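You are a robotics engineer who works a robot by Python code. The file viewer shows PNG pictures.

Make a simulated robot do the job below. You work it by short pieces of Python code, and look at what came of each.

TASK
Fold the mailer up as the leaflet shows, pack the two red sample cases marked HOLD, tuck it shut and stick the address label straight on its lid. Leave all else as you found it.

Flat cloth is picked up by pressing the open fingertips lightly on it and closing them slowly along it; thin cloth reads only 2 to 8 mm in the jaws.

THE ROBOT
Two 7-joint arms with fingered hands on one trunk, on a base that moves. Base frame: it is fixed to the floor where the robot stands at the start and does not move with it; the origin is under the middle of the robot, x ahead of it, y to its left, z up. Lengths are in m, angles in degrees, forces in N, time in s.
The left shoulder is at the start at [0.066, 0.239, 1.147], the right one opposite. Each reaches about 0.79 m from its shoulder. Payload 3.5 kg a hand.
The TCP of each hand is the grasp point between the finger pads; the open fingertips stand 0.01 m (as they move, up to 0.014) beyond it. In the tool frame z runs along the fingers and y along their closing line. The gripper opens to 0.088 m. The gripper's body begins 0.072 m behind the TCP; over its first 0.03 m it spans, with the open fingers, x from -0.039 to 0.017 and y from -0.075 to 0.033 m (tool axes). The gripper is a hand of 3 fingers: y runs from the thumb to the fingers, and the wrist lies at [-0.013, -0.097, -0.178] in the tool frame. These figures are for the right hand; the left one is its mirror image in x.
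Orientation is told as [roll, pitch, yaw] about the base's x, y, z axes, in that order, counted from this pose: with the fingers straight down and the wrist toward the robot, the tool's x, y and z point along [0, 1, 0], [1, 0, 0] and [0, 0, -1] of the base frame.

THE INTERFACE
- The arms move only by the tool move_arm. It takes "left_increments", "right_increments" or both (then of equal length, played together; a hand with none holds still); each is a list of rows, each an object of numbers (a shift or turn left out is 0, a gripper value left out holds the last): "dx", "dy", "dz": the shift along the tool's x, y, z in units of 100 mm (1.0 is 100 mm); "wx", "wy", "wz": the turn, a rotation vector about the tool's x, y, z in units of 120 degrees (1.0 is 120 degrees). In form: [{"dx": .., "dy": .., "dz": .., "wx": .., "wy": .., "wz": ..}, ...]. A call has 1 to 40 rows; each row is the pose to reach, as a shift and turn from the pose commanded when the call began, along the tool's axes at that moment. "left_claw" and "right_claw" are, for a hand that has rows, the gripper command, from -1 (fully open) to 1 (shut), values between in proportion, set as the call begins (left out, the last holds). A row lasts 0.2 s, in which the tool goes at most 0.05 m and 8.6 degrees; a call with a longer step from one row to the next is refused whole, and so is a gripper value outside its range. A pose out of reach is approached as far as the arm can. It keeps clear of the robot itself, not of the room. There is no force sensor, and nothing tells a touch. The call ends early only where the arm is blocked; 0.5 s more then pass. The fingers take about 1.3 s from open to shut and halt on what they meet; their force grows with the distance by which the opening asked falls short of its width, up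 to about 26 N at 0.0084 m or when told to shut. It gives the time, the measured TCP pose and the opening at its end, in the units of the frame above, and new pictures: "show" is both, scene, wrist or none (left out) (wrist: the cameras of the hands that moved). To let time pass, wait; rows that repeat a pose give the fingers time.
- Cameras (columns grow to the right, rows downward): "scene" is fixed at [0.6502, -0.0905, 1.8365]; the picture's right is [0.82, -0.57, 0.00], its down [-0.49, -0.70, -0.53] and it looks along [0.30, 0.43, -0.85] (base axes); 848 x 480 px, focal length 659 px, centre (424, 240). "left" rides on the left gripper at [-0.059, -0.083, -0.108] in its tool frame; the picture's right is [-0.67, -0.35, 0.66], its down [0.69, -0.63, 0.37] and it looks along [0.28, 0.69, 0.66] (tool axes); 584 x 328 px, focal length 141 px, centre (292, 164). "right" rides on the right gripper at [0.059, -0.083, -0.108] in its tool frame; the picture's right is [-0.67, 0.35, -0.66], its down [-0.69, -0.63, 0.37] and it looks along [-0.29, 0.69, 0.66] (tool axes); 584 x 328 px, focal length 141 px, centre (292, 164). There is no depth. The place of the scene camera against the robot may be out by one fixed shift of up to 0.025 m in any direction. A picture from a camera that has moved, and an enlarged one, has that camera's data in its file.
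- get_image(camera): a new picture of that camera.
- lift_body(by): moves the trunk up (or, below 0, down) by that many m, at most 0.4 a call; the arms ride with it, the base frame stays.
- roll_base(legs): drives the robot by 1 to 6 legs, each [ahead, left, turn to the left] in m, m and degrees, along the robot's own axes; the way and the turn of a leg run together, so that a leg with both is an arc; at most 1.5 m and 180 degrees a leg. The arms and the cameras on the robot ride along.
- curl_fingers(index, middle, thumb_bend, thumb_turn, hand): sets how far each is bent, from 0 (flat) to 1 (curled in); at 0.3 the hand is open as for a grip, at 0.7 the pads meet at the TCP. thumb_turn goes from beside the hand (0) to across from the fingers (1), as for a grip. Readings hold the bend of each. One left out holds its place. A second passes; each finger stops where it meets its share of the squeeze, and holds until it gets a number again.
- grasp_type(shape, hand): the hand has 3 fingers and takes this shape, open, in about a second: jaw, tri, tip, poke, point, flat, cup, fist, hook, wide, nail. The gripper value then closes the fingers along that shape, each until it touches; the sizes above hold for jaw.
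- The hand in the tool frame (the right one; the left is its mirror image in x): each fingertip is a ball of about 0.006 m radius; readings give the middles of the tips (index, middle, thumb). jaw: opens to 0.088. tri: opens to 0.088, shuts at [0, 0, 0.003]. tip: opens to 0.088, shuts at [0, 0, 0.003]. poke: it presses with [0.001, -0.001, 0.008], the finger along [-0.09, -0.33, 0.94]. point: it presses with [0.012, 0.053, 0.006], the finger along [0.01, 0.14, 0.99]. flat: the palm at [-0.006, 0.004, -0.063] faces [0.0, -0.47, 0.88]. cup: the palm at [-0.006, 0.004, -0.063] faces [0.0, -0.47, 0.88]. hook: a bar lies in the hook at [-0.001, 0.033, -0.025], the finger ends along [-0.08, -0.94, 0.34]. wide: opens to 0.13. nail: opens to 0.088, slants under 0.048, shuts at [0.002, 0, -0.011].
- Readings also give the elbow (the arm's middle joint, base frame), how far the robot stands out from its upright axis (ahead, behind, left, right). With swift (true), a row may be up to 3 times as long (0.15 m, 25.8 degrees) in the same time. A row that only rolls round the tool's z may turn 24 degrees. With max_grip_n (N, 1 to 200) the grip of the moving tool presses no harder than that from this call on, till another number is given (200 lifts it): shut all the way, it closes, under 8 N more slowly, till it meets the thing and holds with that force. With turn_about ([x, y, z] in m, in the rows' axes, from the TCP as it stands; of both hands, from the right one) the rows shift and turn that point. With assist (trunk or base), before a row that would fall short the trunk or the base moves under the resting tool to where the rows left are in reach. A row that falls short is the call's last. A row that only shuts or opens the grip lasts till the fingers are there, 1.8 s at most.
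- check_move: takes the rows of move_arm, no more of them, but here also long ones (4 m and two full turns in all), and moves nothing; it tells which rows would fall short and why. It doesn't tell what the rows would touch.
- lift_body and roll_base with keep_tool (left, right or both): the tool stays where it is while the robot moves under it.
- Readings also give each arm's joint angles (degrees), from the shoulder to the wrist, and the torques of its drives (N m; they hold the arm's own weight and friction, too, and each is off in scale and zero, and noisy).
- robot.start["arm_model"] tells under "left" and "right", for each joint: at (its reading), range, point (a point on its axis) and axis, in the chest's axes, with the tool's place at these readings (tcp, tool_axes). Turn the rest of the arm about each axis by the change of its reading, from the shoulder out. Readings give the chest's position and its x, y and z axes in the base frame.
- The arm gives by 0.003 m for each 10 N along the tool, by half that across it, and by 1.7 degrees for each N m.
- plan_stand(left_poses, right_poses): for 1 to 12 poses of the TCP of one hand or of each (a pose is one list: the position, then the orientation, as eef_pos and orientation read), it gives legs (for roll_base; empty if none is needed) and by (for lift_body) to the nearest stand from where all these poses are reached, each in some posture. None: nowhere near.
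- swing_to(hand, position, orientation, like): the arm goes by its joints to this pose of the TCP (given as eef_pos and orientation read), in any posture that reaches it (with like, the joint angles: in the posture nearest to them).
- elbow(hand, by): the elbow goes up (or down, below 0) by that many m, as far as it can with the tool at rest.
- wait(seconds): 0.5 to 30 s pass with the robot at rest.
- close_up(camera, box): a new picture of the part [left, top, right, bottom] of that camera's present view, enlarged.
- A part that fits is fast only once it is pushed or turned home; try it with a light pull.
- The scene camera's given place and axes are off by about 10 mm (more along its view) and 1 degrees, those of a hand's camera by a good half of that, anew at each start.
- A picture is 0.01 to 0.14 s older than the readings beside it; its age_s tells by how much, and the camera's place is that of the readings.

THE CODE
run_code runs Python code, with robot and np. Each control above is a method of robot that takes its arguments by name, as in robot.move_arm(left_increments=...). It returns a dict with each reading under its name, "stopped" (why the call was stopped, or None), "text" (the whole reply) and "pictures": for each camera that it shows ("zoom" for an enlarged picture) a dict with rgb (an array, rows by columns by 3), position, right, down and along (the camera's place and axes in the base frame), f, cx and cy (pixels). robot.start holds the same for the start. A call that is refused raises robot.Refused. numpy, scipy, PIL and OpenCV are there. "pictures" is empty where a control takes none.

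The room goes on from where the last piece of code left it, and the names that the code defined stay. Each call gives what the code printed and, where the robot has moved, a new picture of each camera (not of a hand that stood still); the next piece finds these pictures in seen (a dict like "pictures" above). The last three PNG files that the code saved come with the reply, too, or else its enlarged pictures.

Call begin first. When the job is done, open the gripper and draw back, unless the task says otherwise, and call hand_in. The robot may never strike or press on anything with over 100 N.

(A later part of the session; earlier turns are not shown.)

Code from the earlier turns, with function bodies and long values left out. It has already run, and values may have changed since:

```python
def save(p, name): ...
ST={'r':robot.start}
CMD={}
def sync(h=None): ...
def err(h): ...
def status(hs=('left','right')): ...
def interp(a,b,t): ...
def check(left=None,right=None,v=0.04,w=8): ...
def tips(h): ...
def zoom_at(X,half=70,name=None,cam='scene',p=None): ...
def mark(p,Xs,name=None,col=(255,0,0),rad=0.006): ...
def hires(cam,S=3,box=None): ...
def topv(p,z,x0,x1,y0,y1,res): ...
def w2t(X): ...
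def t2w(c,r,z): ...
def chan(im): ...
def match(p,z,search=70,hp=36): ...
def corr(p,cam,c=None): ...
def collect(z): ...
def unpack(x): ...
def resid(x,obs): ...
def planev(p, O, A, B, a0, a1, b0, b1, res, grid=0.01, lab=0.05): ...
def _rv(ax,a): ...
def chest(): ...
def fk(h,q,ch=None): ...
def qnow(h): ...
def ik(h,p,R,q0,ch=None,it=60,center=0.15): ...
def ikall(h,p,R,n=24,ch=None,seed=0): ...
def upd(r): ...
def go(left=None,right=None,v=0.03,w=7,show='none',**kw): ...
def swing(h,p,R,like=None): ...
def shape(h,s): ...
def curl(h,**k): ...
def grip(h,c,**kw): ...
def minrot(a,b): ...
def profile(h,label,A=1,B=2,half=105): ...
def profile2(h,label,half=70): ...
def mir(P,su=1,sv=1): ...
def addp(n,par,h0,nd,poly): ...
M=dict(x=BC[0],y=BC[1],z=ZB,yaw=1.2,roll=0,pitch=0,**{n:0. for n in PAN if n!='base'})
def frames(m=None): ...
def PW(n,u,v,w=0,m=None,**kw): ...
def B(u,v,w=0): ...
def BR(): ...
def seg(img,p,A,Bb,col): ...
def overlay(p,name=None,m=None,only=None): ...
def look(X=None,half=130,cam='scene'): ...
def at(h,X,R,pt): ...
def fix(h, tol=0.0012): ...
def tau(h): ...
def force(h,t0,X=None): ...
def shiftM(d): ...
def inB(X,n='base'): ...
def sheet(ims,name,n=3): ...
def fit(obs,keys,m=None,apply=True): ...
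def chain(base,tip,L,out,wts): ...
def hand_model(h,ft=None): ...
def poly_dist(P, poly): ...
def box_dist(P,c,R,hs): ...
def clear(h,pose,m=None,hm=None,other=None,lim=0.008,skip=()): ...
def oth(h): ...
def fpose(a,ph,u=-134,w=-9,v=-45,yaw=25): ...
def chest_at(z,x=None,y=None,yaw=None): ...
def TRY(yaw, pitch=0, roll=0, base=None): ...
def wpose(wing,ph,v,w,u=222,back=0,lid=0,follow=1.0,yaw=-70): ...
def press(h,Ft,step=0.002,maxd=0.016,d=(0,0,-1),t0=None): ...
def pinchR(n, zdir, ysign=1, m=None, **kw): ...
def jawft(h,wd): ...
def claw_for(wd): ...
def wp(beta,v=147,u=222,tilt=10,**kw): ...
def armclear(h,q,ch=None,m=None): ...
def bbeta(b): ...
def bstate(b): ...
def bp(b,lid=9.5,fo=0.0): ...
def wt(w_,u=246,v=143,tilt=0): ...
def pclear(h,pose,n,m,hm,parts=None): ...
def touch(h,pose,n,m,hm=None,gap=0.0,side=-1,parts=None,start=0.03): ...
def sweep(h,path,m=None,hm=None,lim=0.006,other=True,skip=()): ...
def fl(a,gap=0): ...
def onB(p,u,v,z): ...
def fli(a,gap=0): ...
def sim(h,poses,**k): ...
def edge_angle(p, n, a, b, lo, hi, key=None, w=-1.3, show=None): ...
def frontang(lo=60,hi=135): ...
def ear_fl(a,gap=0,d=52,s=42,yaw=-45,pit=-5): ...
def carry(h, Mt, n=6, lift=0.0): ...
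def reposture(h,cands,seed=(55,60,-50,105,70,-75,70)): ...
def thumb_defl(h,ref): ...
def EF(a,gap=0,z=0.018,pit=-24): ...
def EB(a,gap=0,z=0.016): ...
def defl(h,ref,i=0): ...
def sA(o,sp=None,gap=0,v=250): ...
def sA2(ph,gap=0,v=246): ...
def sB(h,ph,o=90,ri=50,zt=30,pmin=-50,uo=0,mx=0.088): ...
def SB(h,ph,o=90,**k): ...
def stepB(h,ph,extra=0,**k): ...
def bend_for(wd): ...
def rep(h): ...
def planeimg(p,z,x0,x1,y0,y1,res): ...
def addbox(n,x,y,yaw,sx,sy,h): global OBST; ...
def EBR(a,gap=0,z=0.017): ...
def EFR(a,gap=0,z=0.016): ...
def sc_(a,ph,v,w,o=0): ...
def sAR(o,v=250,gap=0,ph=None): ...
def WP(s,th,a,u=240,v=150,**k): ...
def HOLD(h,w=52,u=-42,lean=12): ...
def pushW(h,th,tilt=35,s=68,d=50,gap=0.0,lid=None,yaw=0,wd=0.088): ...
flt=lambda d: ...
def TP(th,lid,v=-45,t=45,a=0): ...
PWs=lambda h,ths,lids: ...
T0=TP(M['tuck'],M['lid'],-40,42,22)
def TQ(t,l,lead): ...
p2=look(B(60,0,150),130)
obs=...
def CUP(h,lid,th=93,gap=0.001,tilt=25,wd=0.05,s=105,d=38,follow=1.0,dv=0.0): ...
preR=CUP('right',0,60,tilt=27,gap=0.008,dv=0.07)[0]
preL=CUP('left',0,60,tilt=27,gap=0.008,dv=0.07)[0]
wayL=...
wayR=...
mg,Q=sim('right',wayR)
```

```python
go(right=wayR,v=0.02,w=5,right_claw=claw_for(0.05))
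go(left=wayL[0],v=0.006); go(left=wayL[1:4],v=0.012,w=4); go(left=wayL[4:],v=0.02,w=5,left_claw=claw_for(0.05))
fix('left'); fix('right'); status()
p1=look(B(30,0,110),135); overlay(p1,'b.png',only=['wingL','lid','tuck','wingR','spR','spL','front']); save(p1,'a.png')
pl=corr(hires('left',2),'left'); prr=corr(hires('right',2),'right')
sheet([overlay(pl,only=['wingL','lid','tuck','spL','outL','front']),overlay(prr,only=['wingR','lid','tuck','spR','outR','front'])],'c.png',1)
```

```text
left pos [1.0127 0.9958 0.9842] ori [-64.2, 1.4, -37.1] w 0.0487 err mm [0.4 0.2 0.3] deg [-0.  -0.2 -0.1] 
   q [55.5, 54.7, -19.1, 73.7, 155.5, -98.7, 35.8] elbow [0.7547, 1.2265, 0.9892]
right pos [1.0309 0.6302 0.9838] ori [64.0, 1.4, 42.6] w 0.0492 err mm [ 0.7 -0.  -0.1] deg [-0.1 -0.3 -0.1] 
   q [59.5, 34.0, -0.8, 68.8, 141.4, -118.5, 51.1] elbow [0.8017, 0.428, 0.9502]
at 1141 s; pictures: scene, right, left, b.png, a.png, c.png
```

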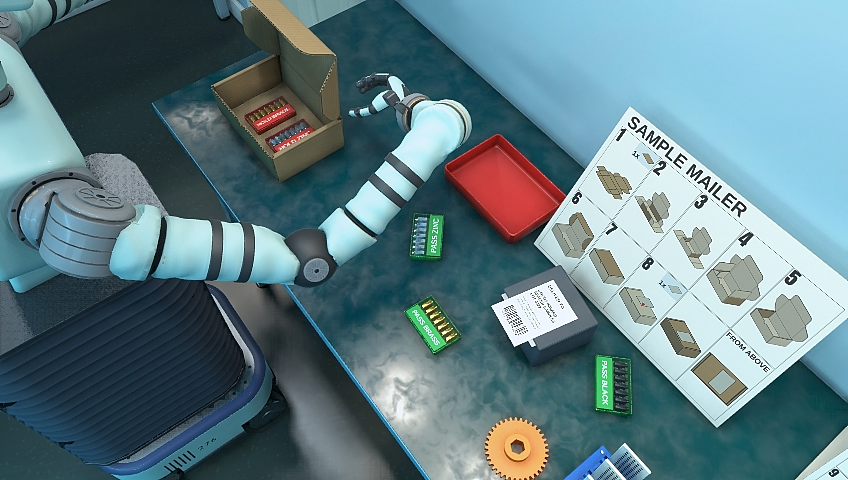

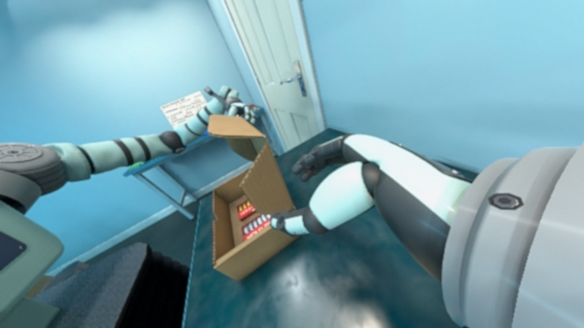

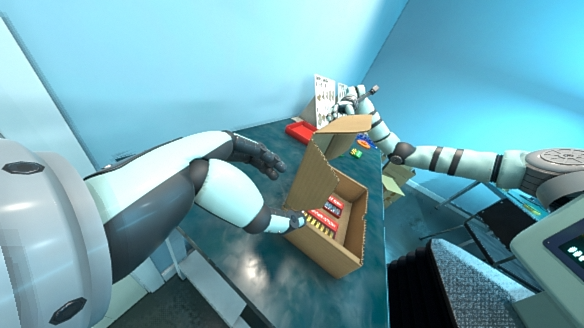

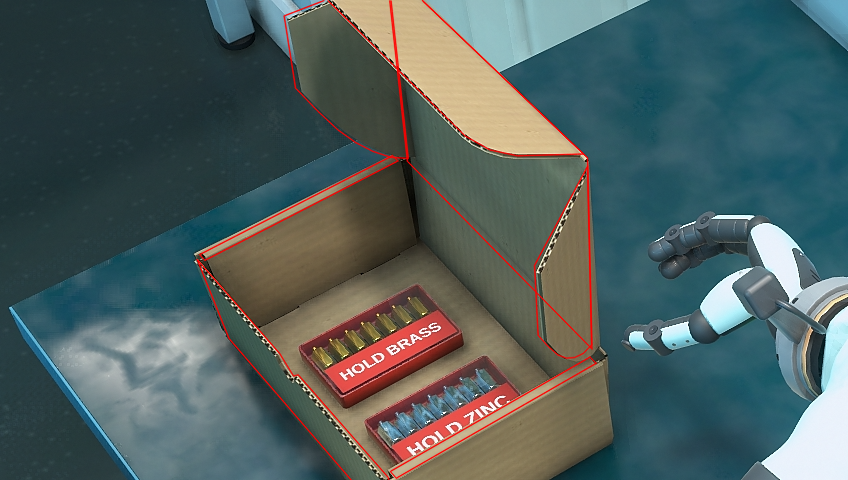

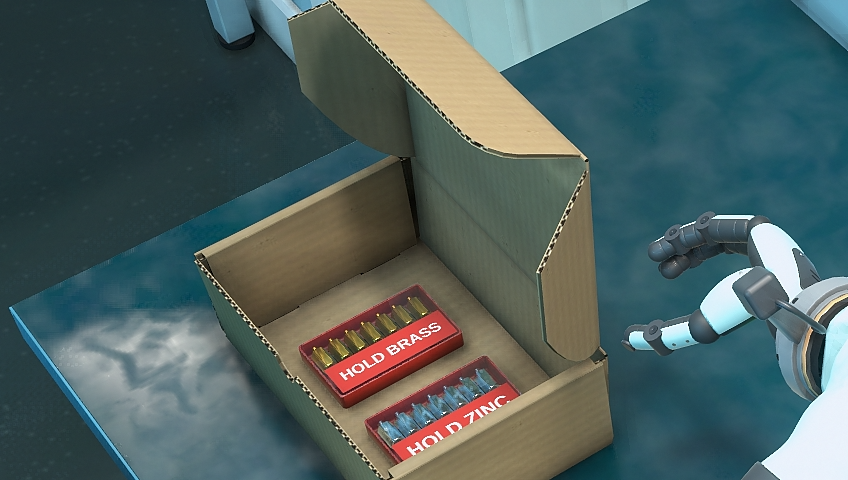

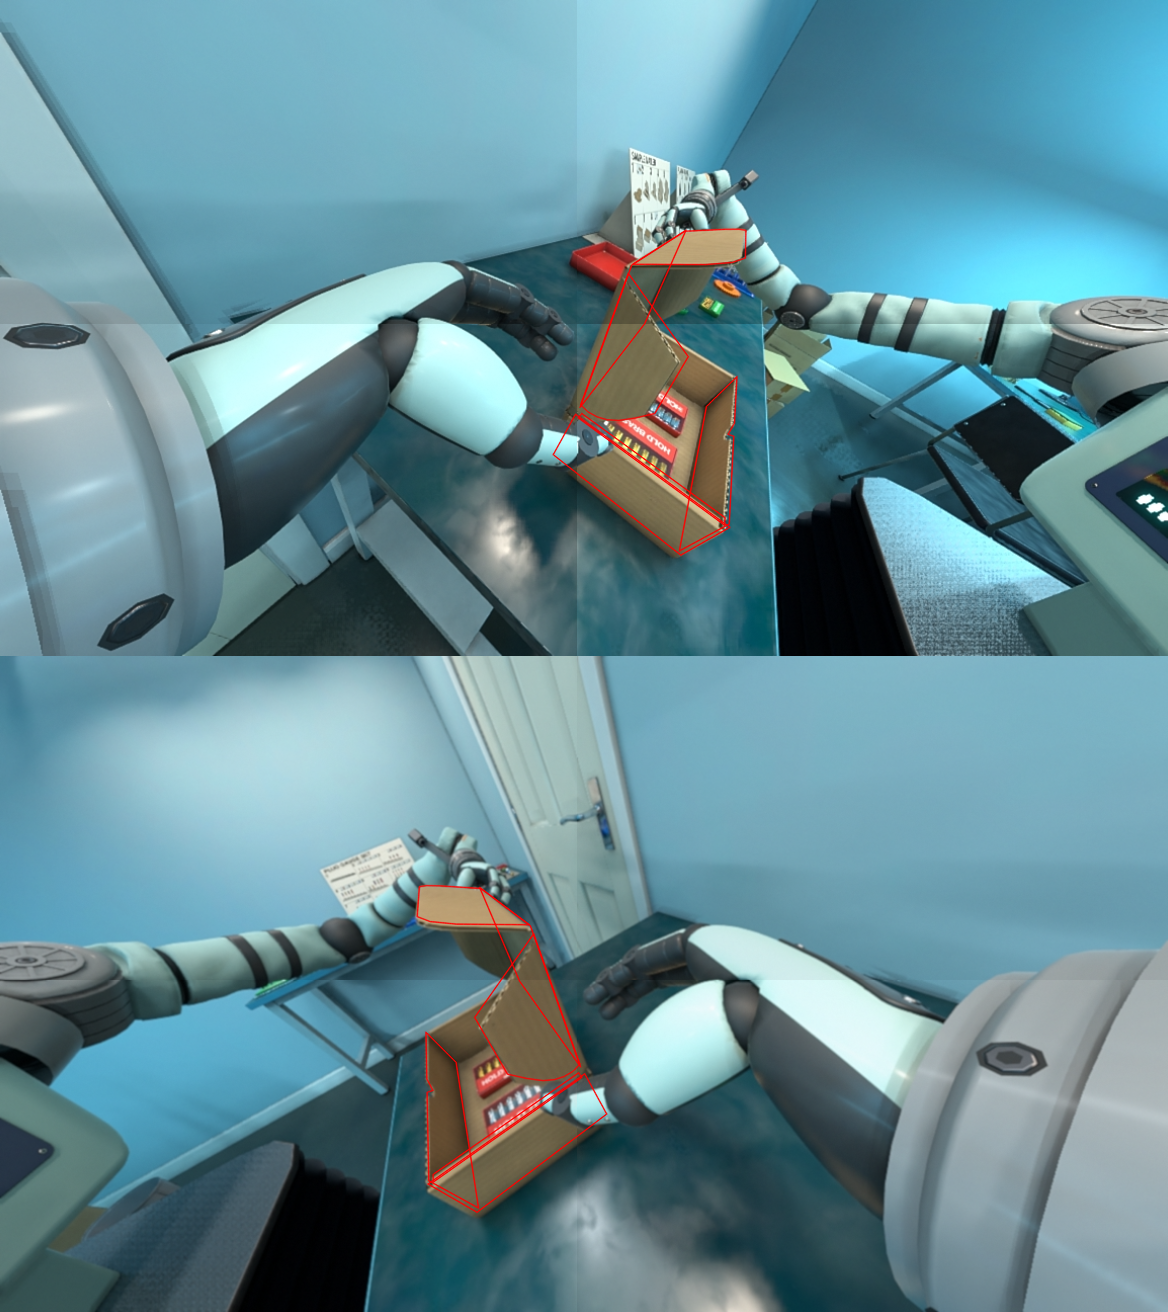

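```python
obs=[(p1,'outL',(-75.5,189.5,-2.6),(195,254)),(p1,'outL',(75.5,189.5,-2.6),(395,155)),(p1,'outR',(75.5,-189.5,-2.6),(608,358)),(p1,'outR',(75.5,-116,-2.6),(613,444)),(p1,'front',(-147.5,112.7,-1.3),(197,262)),(p1,'front',(-147.5,-112.7,-1.3),(385,476)),
(p1,'base',(-39.5,108.5),(286,313)),(p1,'base',(39.5,108.5),(381,265)),(p1,'wingL',(263,169,-1.3),(289,20)),(p1,'wingL',(211,169,0),(303,93)),(p1,'wingR',(263,-169,-1.3),(539,274)),(p1,'wingR',(211,-169,-1.3),(545,342)),(p1,'lid',(292,-105,-1.3),(586,159)),(p1,'back',(147.3,-112.7,-1.3),(604,353)),(p1,'tuck',(352,-94,-1.3),(502,155)),
(prr,'outR',(-75.5,-116,-2.6),(479,559)),(prr,'outR',(-75.5,-189.5,-2.6),(427,536)),(pl,'outL',(-75.5,116,-2.6),(680,555)),(pl,'outL',(-75.5,189.5,-2.6),(725,531)),(pl,'outL',(75.5,189.5,-2.6),(567,416))]
fit(obs[:-1],['x','y','yaw','front','back','lid','wingL','wingR','tuck'])
upd(robot.elbow(hand='right',by=0.035)); status(['right'])
for h in ('left','right'):
    P=[CUP(h,l,93,tilt=27)[0] for l in (0,20,40,58)]; mg,Q=sim(h,P); print([armclear(h,q) for q in Q])
```

```text
{'x': 0.946, 'y': 0.8077, 'yaw': 2.4, 'front': 88.3, 'back': 86.0, 'lid': -1.1, 'wingL': 68.3, 'wingR': 60.7, 'tuck': 67.9} res mm [ 0.3  0.3  3.2 -2.5 -1.9  3.2  2.3 -1.6  0.3 -0.9  0.5  2.3 -4.1  3.   0.5 -0.7  0.   0.1 -0.5 -0.   0.9 -1.9  0.3 -1.4  2.6  0.2  1.3  1.7 -5.8 -1.7 -1.4
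  1.2  0.7 -2.8 -1.1  0.7  2.2 -2.5]
right pos [1.031  0.6301 0.9839] ori [64.0, 1.4, 42.7] w 0.0492 err mm [ 0.8 -0.1  0. ] deg [-0.1 -0.3  0. ] 
   q [61.2, 44.4, -17.7, 68.7, 149.4, -103.6, 39.6] elbow [0.7962, 0.3886, 0.9796]
left worst margin 14 at pose 0 [ 56.  50. -17.  75. 150. -98.  39.] end [ 26.  28.   4. 117. 112. -82.   0.]
[('box', 120, [0.78, 1.17, 0.96]), ('box', 105, [0.74, 1.18, 0.92]), ('box', 103, [0.7, 1.17, 0.88]), ('table', 86, [0.65, 1.15, 0.84])]
right worst margin 20 at pose 0 [  61.   40.  -17.   71.  144. -102.   42.] end [ 31.  22.  -1. 115. 107. -84.   2.]
[('table', 86, [0.81, 0.44, 0.96]), ('table', 44, [0.78, 0.43, 0.91]), ('table', 11, [0.73, 0.43, 0.87]), ('table', 20, [0.68, 0.45, 0.83])]
at 1142 s; pictures: scene
```

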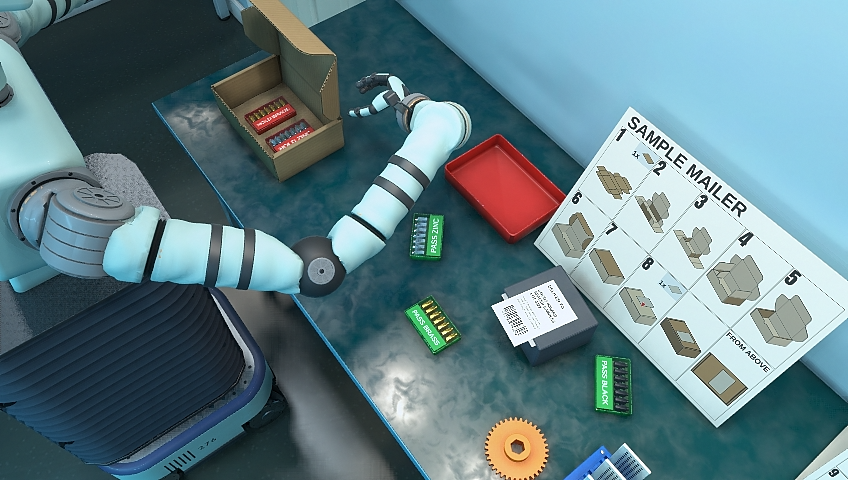

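```python
def both(lid,thL,thR=None,v=0.004,w=3,**k):
    thR=thL if thR is None else thR
    go(left=CUP('left',lid,thL,tilt=27,**k)[0],right=CUP('right',lid,thR,tilt=27,**k)[0],v=v,w=w)
def repb():
    for h in ('left','right'): print(h,ST['r'][h+'_bend'],inB(tips(h)).tolist(),np.round(err(h)[0],1),'elb',ST['r'][h+'_elbow'])
both(0,62,55,v=0.012,gap=0.007,dv=0.008); fix('left',0.0008); fix('right',0.0008); repb()
both(1,70,gap=0.004); both(2,82,gap=0.003); both(3,92,gap=0.002); repb()
m=dict(M,lid=3,wingL=92,wingR=92)
p1=look(B(30,0,130),120); overlay(p1,'b.png',m,only=['wingL','lid','tuck','wingR','spR','spL','front']); save(p1,'a.png')
```

```text
left [0.47, 0.47, 0.5, 1.0] [[102.0, 95.1, 178.3], [104.9, 99.8, 165.7], [56.1, 137.1, 177.2]] [-0.4 -0.8 -1.6] elb [0.7763, 1.1942, 0.983]
right [0.47, 0.47, 0.48, 1.0] [[102.3, -100.4, 179.5], [106.0, -105.8, 167.1], [57.6, -143.9, 178.6]] [0.5 0.7 0.1] elb [0.8083, 0.4139, 0.9725]
left [0.55, 0.55, 0.53, 1.0] [[83.9, 77.2, 181.5], [89.6, 81.7, 168.9], [49.4, 112.2, 176.8]] [0.6 2.  0.4] elb [0.7743, 1.19, 0.9777]
right [0.47, 0.47, 0.49, 0.99] [[89.5, -68.9, 178.5], [93.8, -74.3, 166.4], [44.4, -112.1, 176.3]] [-1.1  0.2 -1.8] elb [0.807, 0.4228, 0.963]
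at 1148 s; pictures: scene, right, left, b.png, a.png
```

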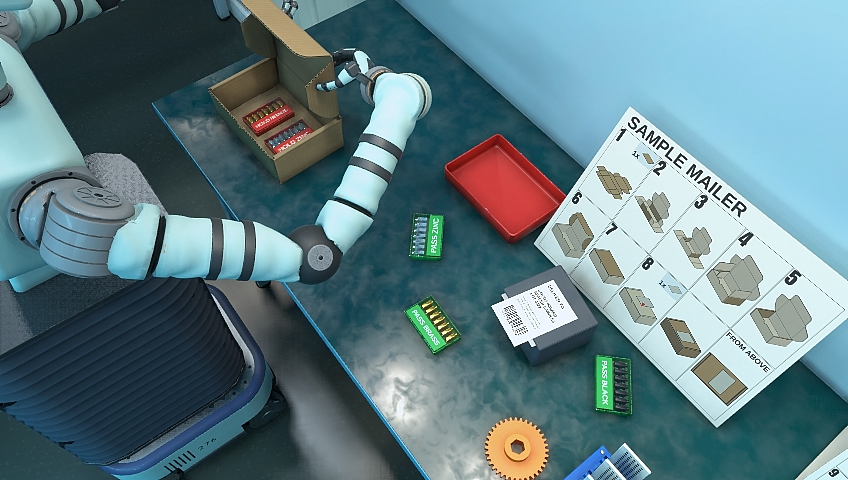

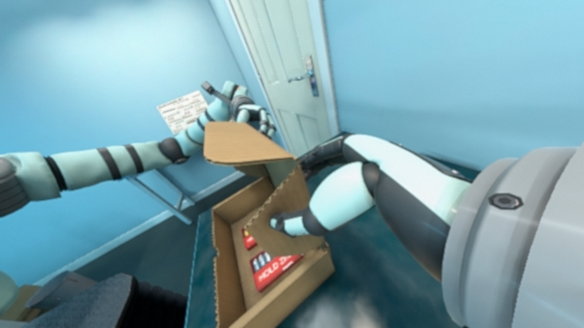

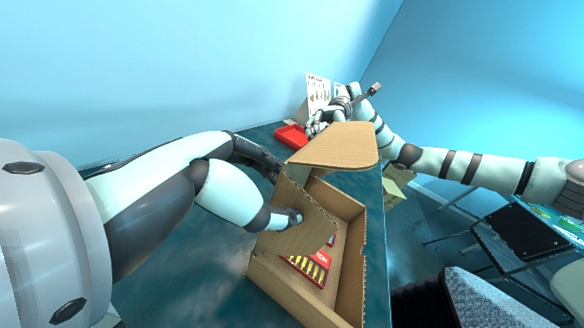

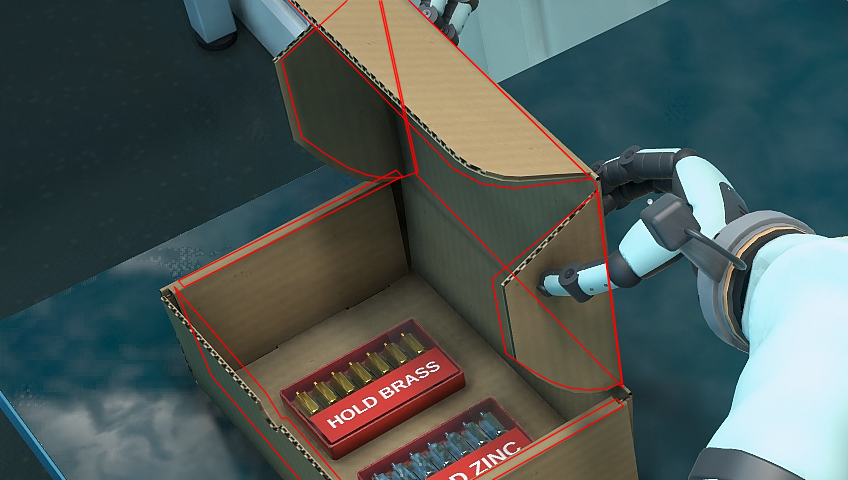

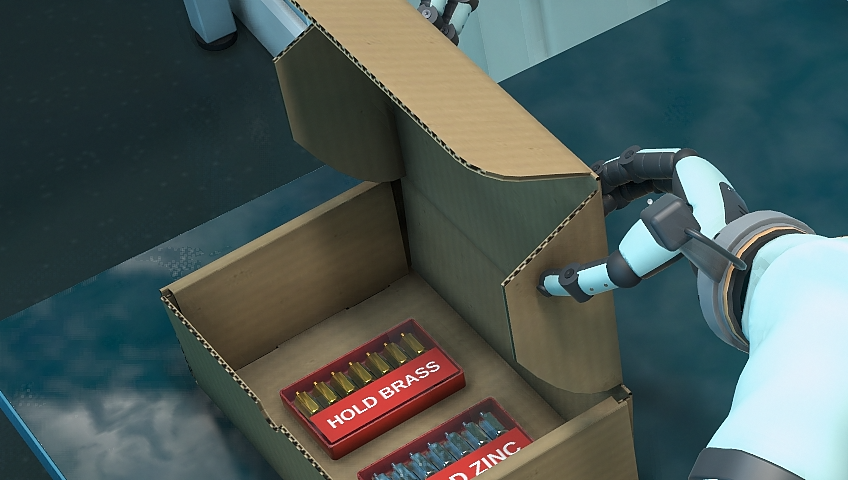

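```python
obs=[(p1,'outL',(-75.5,189.5,-2.6),(162,290)),(p1,'outR',(75.5,-189.5,-2.6),(631,398)),(p1,'front',(-147.5,112.7,-1.3),(164,300)),(p1,'front',(-137,0,-1.3),(274,428)),
(p1,'base',(-39.5,108.5),(261,357)),(p1,'base',(39.5,108.5),(371,298)),(p1,'wingL',(263,169,-1.3),(275,61)),(p1,'wingL',(211,169,0),(297,143)),(p1,'wingR',(263,-169,-1.3),(503,286)),(p1,'wingR',(211,-169,-1.3),(513,359)),(p1,'lid',(292,-105,-1.3),(596,178)),(p1,'back',(147.3,-112.7,-1.3),(626,391)),(p1,'tuck',(352,-94,-1.3),(497,178)),(p1,'back',(147.3,112.7,-1.3),(393,181))]
fit(obs,['x','y','yaw','back','lid','wingL','wingR','tuck'],m=dict(M,wingL=90,wingR=90))
repb()
for h,n in (('left','wingL'),('right','wingR')): print(inB(tips(h)[2],n),inB(tips(h)[0],'lid'),ST['r'][h+'_grip_width'])
overlay(p1,'b.png',only=['wingL','lid','tuck','wingR','spR','spL','front','back'])
```

```text
{'x': 0.943, 'y': 0.8062, 'yaw': 4.4, 'back': 89.6, 'lid': -3.4, 'wingL': 96.1, 'wingR': 86.0, 'tuck': 68.9} res mm [ 0.2  0.6  0.2  1.7  0.6 -1.3  2.5 -0.7 -2.1  1.8 -0.5 -0.6  0.5  1.1 -1.6  0.4  0.7 -1.8  0.5  0.3  2.7 -0.1 -0.2  3.  -3.7 -0.9  0.3 -3.8]
left [0.55, 0.55, 0.53, 1.0] [[89.7, 75.5, 181.5], [95.5, 79.8, 168.9], [56.5, 111.7, 176.8]] [0.6 2.  0.4] elb [0.7743, 1.19, 0.9777]
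right [0.47, 0.47, 0.49, 0.99] [[90.2, -70.7, 178.5], [94.3, -76.3, 166.4], [43.6, -112.3, 176.3]] [-1.1  0.2 -1.8] elb [0.807, 0.4228, 0.963]
[250.4 129.5 -10.1] [257.4  75.5  -8.2] 0.0362
[ 249.1 -143.6   -5.4] [254.4 -70.7  -9. ] 0.0494
at 1148 s; pictures: b.png
```

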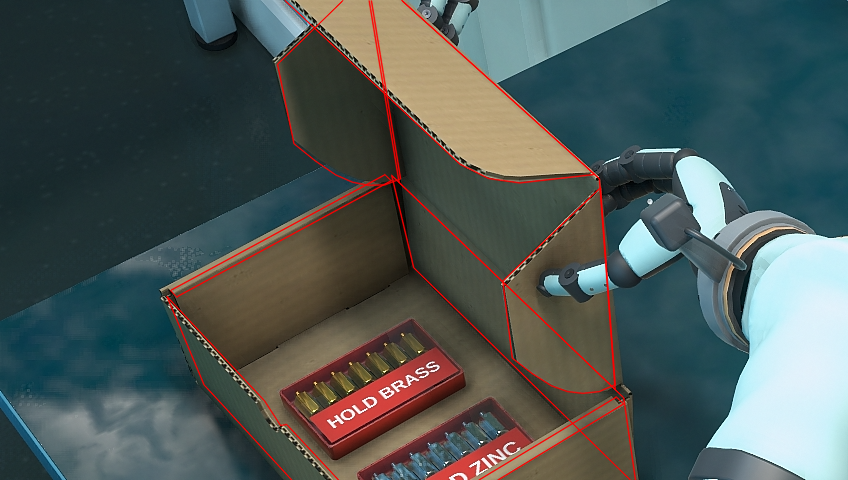

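```python
def swl(po,ang,back=None):
    # turn a pose about the lid's hinge line
    m=dict(M) if back is None else dict(M,back=back)
    R0_,t0=frames(m)['lid']; R1,t1=frames(dict(m,lid=m['lid']+ang))['lid']; D=R1@R0_.T
    return (t1+D@(po[0]-t0),D@po[1])
def lidgo(ang,hs=('left','right'),v=0.004,dv={}):
    n=max(1,int(abs(ang)/5)); a={h:[(swl(CMD[h],ang*(i+1)/n)[0]+BR()@[0,dv.get(h,0)*(i+1)/n,0],swl(CMD[h],ang*(i+1)/n)[1]) for i in range(n)] for h in hs}
    go(**a,v=v,w=2.5); M['lid']+=ang
go(right=(CMD['right'][0]+BR()@[0,0.003,0],None),v=0.002)
lidgo(17); repb()
M.update(wingL=93,wingR=92)
p1=look(B(30,0,110),120); overlay(p1,'b.png',only=['wingL','lid','tuck','wingR','spR','spL','front']); save(p1,'a.png')
pl=look(B(50,108,80),45,'left'); prr=look(B(50,-108,80),45,'right'); sheet([pl['rgb'],prr['rgb']],'c.png',2)
```

```text
left [0.55, 0.55, 0.52, 1.0] [[56.5, 75.1, 180.3], [64.7, 79.6, 169.9], [24.5, 111.6, 166.8]] [-1.3  1.6 -0.4] elb [0.7457, 1.2086, 0.9474]
right [0.47, 0.47, 0.47, 0.99] [[58.3, -67.5, 179.7], [65.8, -73.1, 169.3], [13.9, -108.0, 163.2]] [-0.5  0.3 -0.7] elb [0.7744, 0.407, 0.9288]
at 1152 s; pictures: scene, right, left, b.png, a.png, c.png
```

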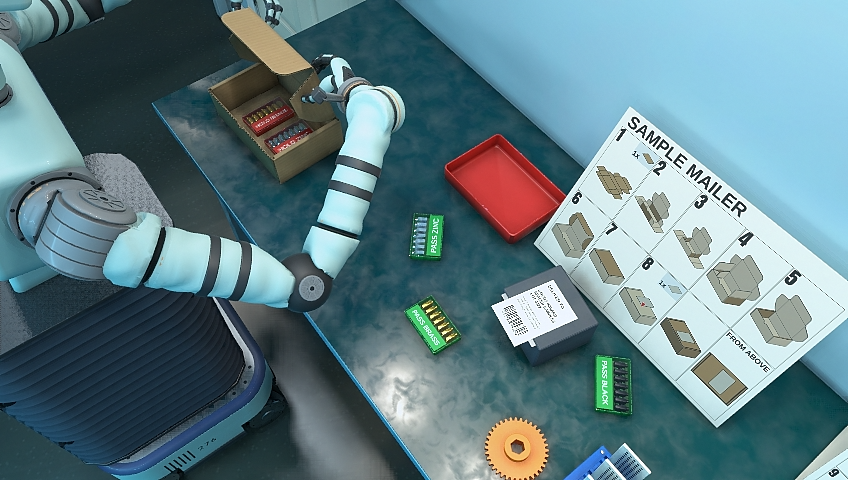

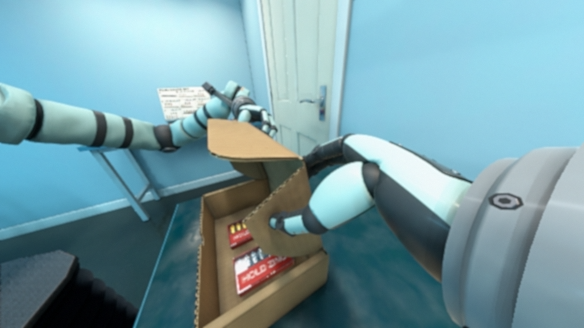

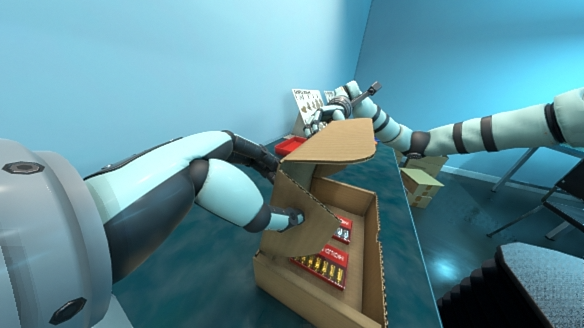

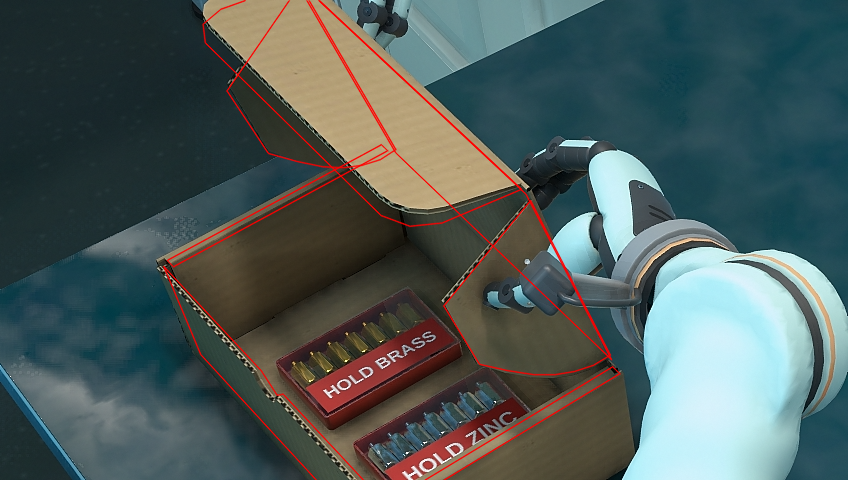

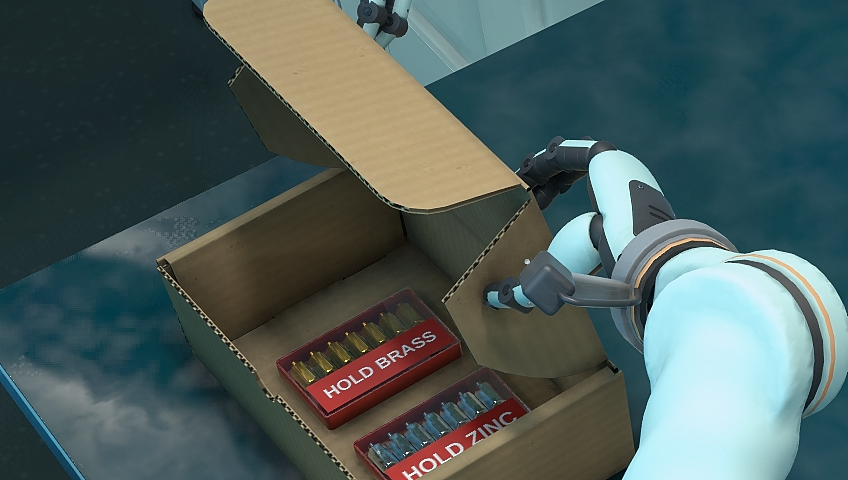

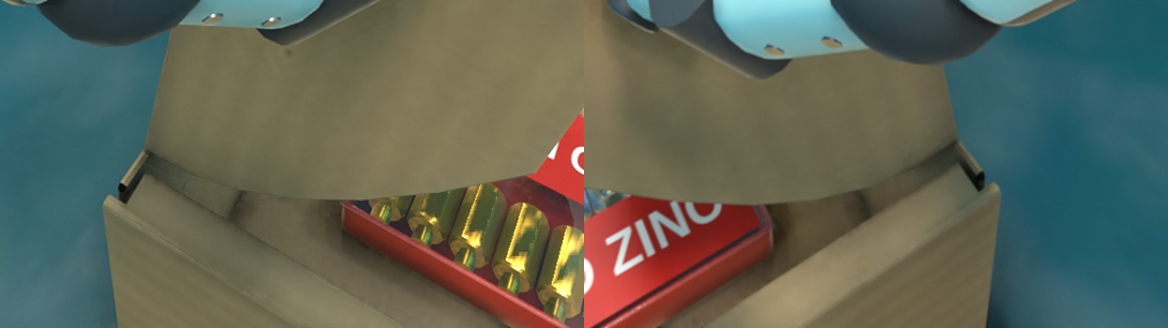

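```python
upd(robot.elbow(hand='right',by=0.04)); status()
lidgo(20); repb()
p1=look(B(20,0,100),120); overlay(p1,'b.png',only=['wingL','lid','tuck','wingR','spR','spL','front']); save(p1,'a.png')
pl=look(B(40,108,80),55,'left'); prr=look(B(40,-108,80),55,'right'); sheet([pl['rgb'],prr['rgb']],'c.png',2)
```

```text
left pos [0.9807 0.9033 0.9792] ori [-52.2, -12.3, -38.8] w 0.0385 err mm [-1.2  1.6 -0.6] deg [-0.3 -0.3 -0.2] 
   q [49.0, 48.6, -16.1, 96.8, 132.3, -78.1, 29.0] elbow [0.7457, 1.2086, 0.9474]
right pos [0.9887 0.7182 0.9773] ori [53.0, -12.2, 43.6] w 0.0504 err mm [-0.9  0.3 -0.6] deg [-0.3  0.3  0.3] 
   q [56.7, 48.0, -27.9, 93.8, 134.0, -70.4, 24.3] elbow [0.7772, 0.3727, 0.9692]
left [0.55, 0.55, 0.52, 1.0] [[22.2, 73.7, 169.0], [33.3, 78.7, 160.8], [-4.4, 111.4, 143.0]] [ 0.5  1.  -0.4] elb [0.6985, 1.216, 0.9123]
right [0.47, 0.47, 0.48, 1.0] [[21.7, -68.5, 169.4], [32.3, -74.1, 162.1], [-13.1, -110.2, 139.4]] [-1.  -0.7  0.9] elb [0.7393, 0.3548, 0.9352]
at 1155 s; pictures: scene, right, left, b.png, a.png, c.png
```

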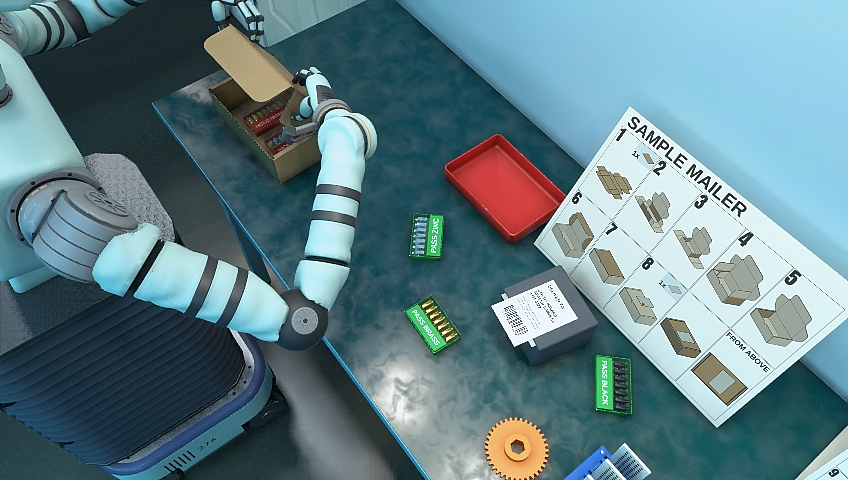

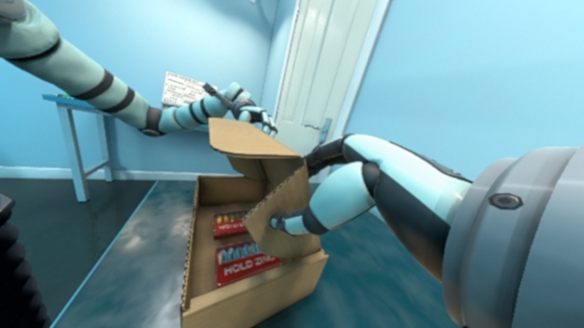

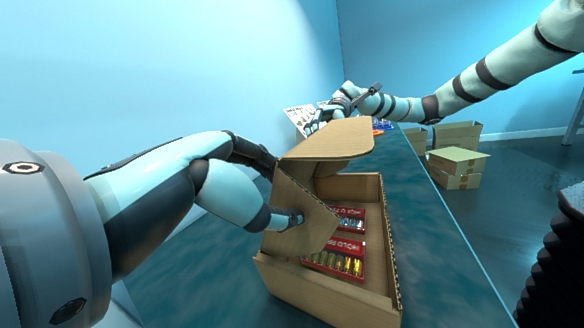

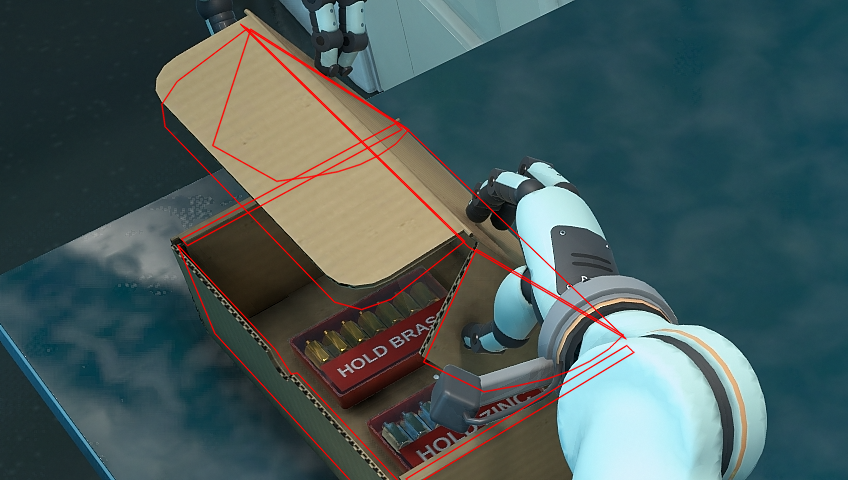

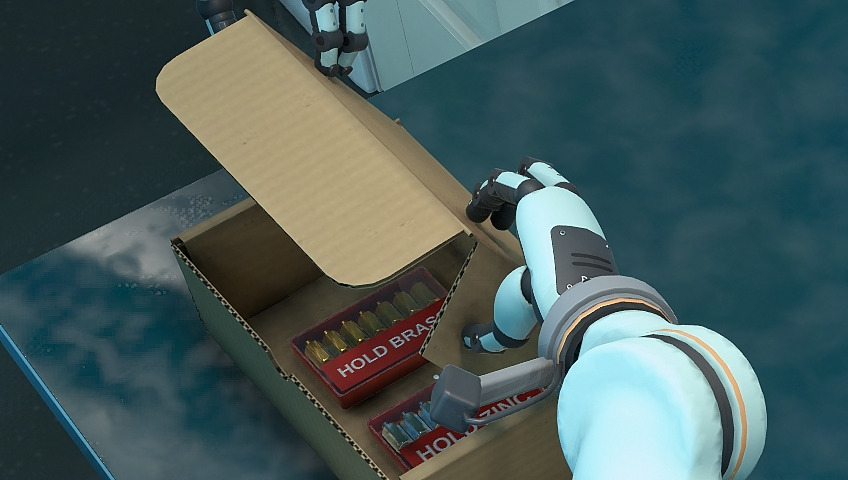

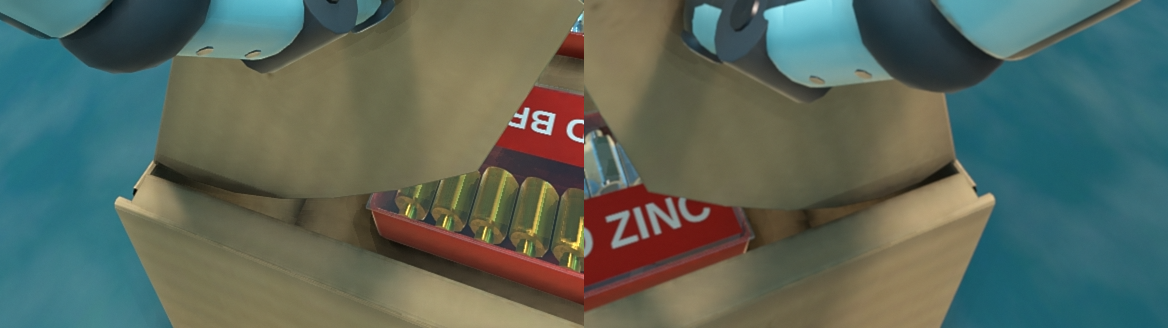

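```python
lidgo(12); repb(); lidgo(10); repb()
p1=look(B(0,0,100),120); overlay(p1,'b.png',only=['wingL','lid','tuck','wingR','spR','spL','front']); save(p1,'a.png')
pl=look(B(0,60,100),90,'left'); prr=look(B(0,-60,100),90,'right'); sheet([pl['rgb'],prr['rgb']],'c.png',2)
```

```text
left [0.55, 0.55, 0.52, 1.0] [[3.0, 73.5, 156.4], [15.6, 78.5, 150.7], [-17.6, 110.9, 125.1]] [0.3 0.6 0. ] elb [0.6721, 1.2019, 0.8805]
right [0.47, 0.47, 0.48, 1.0] [[1.3, -67.6, 155.8], [12.9, -72.4, 150.7], [-26.9, -108.5, 119.2]] [-3.   0.8  0.1] elb [0.7101, 0.3528, 0.9091]
left [0.55, 0.55, 0.52, 1.0] [[-12.3, 73.4, 141.8], [1.0, 78.5, 138.3], [-27.6, 110.8, 107.6]] [-1.6  0.4 -0.7] elb [0.6448, 1.2, 0.8588]
right [0.49, 0.52, 0.51, 1.0] [[-12.8, -68.6, 140.8], [-1.9, -76.6, 136.2], [-31.7, -106.1, 102.7]] [-2.7  0.3  0.2] elb [0.6823, 0.3561, 0.8833]
at 1158 s; pictures: scene, right, left, b.png, a.png, c.png
```

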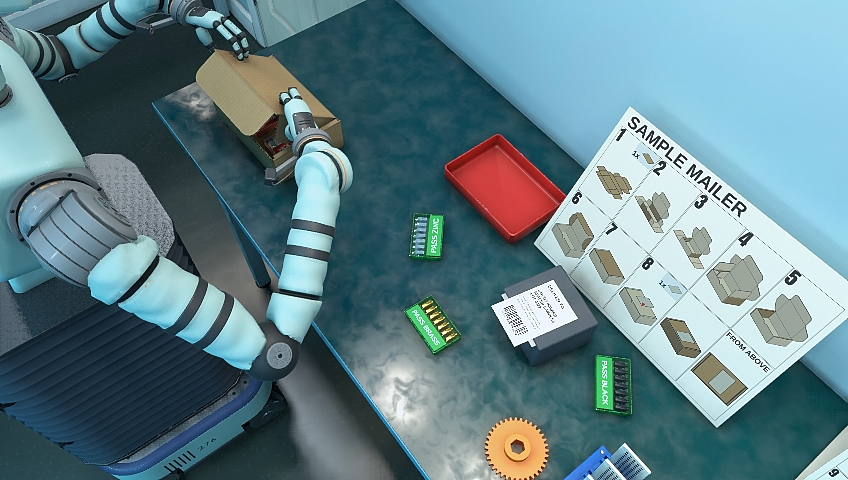

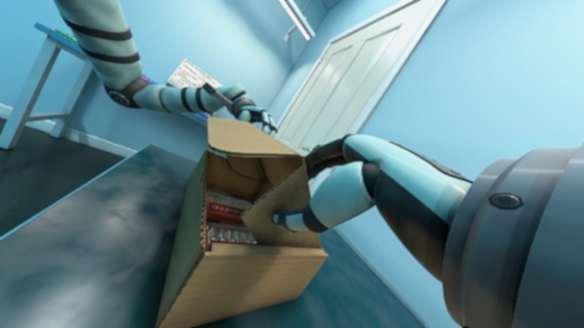

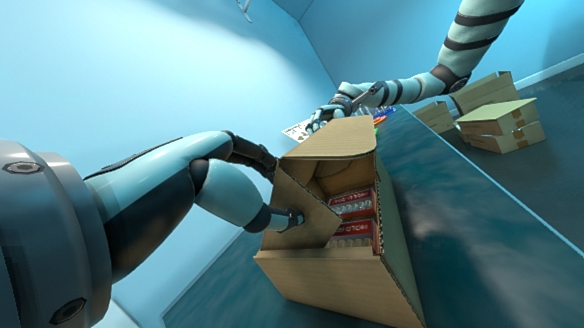

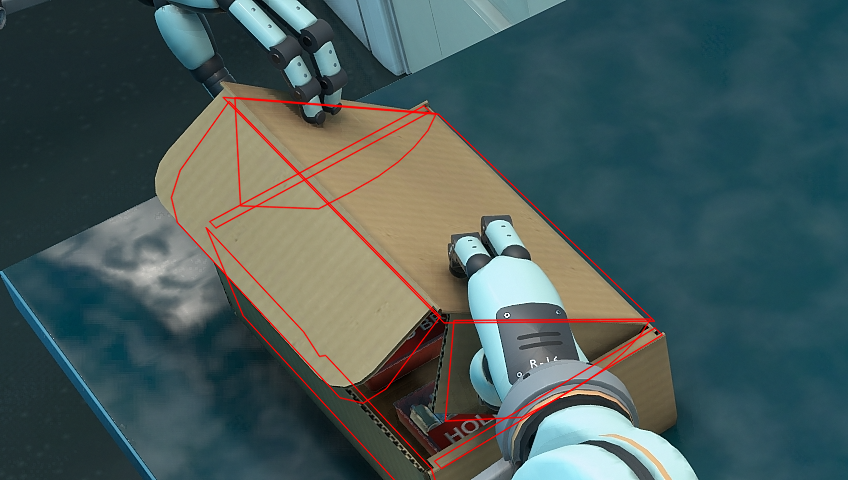

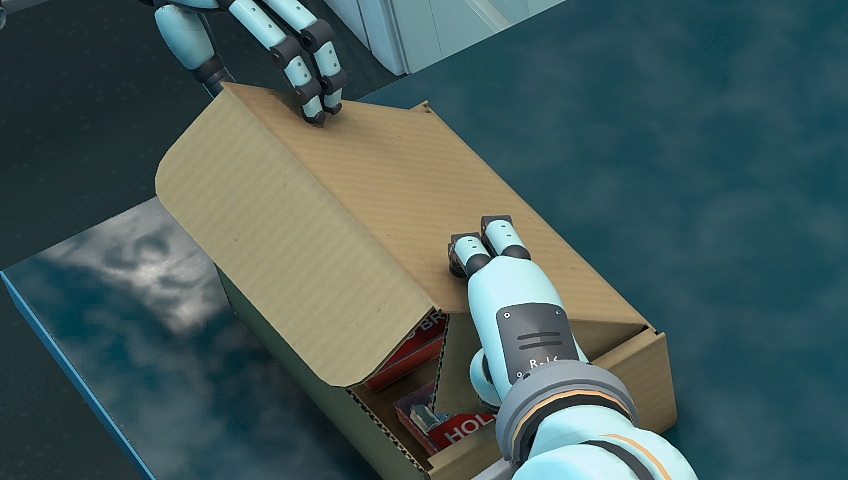

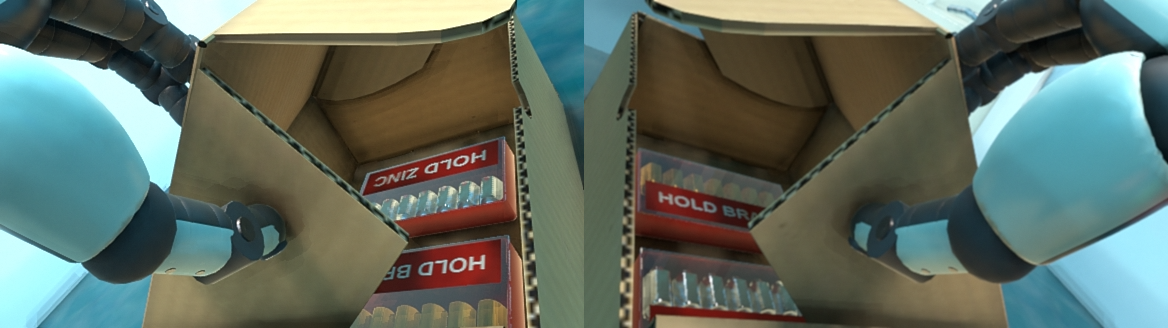

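```python
curl('right',thumb_bend=0.33); curl('left',thumb_bend=0.36); repb()
upd(robot.elbow(hand='right',by=0.06))
po=(CMD['right'][0]+BR()@[0.01,-0.03,0.015],CMD['right'][1]); po2=(CMD['right'][0]+BR()@[0.0,-0.09,0.04],CMD['right'][1])
go(right=[po,po2],v=0.008); repb()
p1=look(B(0,0,100),120); overlay(p1,'b.png',only=['wingL','lid','tuck','wingR','spR','spL','front']); save(p1,'a.png')
prr=look(B(0,-60,80),80,'right'); save(prr,'c.png')
```

```text
left [0.54, 0.55, 0.38, 1.0] [[-12.2, 72.9, 141.7], [1.1, 78.0, 138.2], [-31.5, 123.1, 96.8]] [-1.4 -0.  -0.8] elb [0.6414, 1.1956, 0.8601]
right [0.49, 0.53, 0.36, 1.0] [[-13.1, -68.6, 140.4], [-2.2, -76.5, 135.8], [-37.0, -120.0, 89.3]] [-3.   0.3 -0.2] elb [0.6823, 0.3561, 0.8833]
left [0.54, 0.55, 0.38, 1.0] [[-11.1, 73.0, 142.3], [2.2, 78.0, 138.8], [-30.8, 122.8, 98.4]] [-0.3  0.1 -0.2] elb [0.6458, 1.1965, 0.8609]
right [0.49, 0.53, 0.36, 1.0] [[-10.8, -157.4, 180.7], [0.0, -165.2, 175.3], [-34.6, -208.5, 128.6]] [-0.8  1.9 -0.8] elb [0.6648, 0.2849, 0.9664]
at 1165 s; pictures: scene, right, left, b.png, a.png, c.png
```

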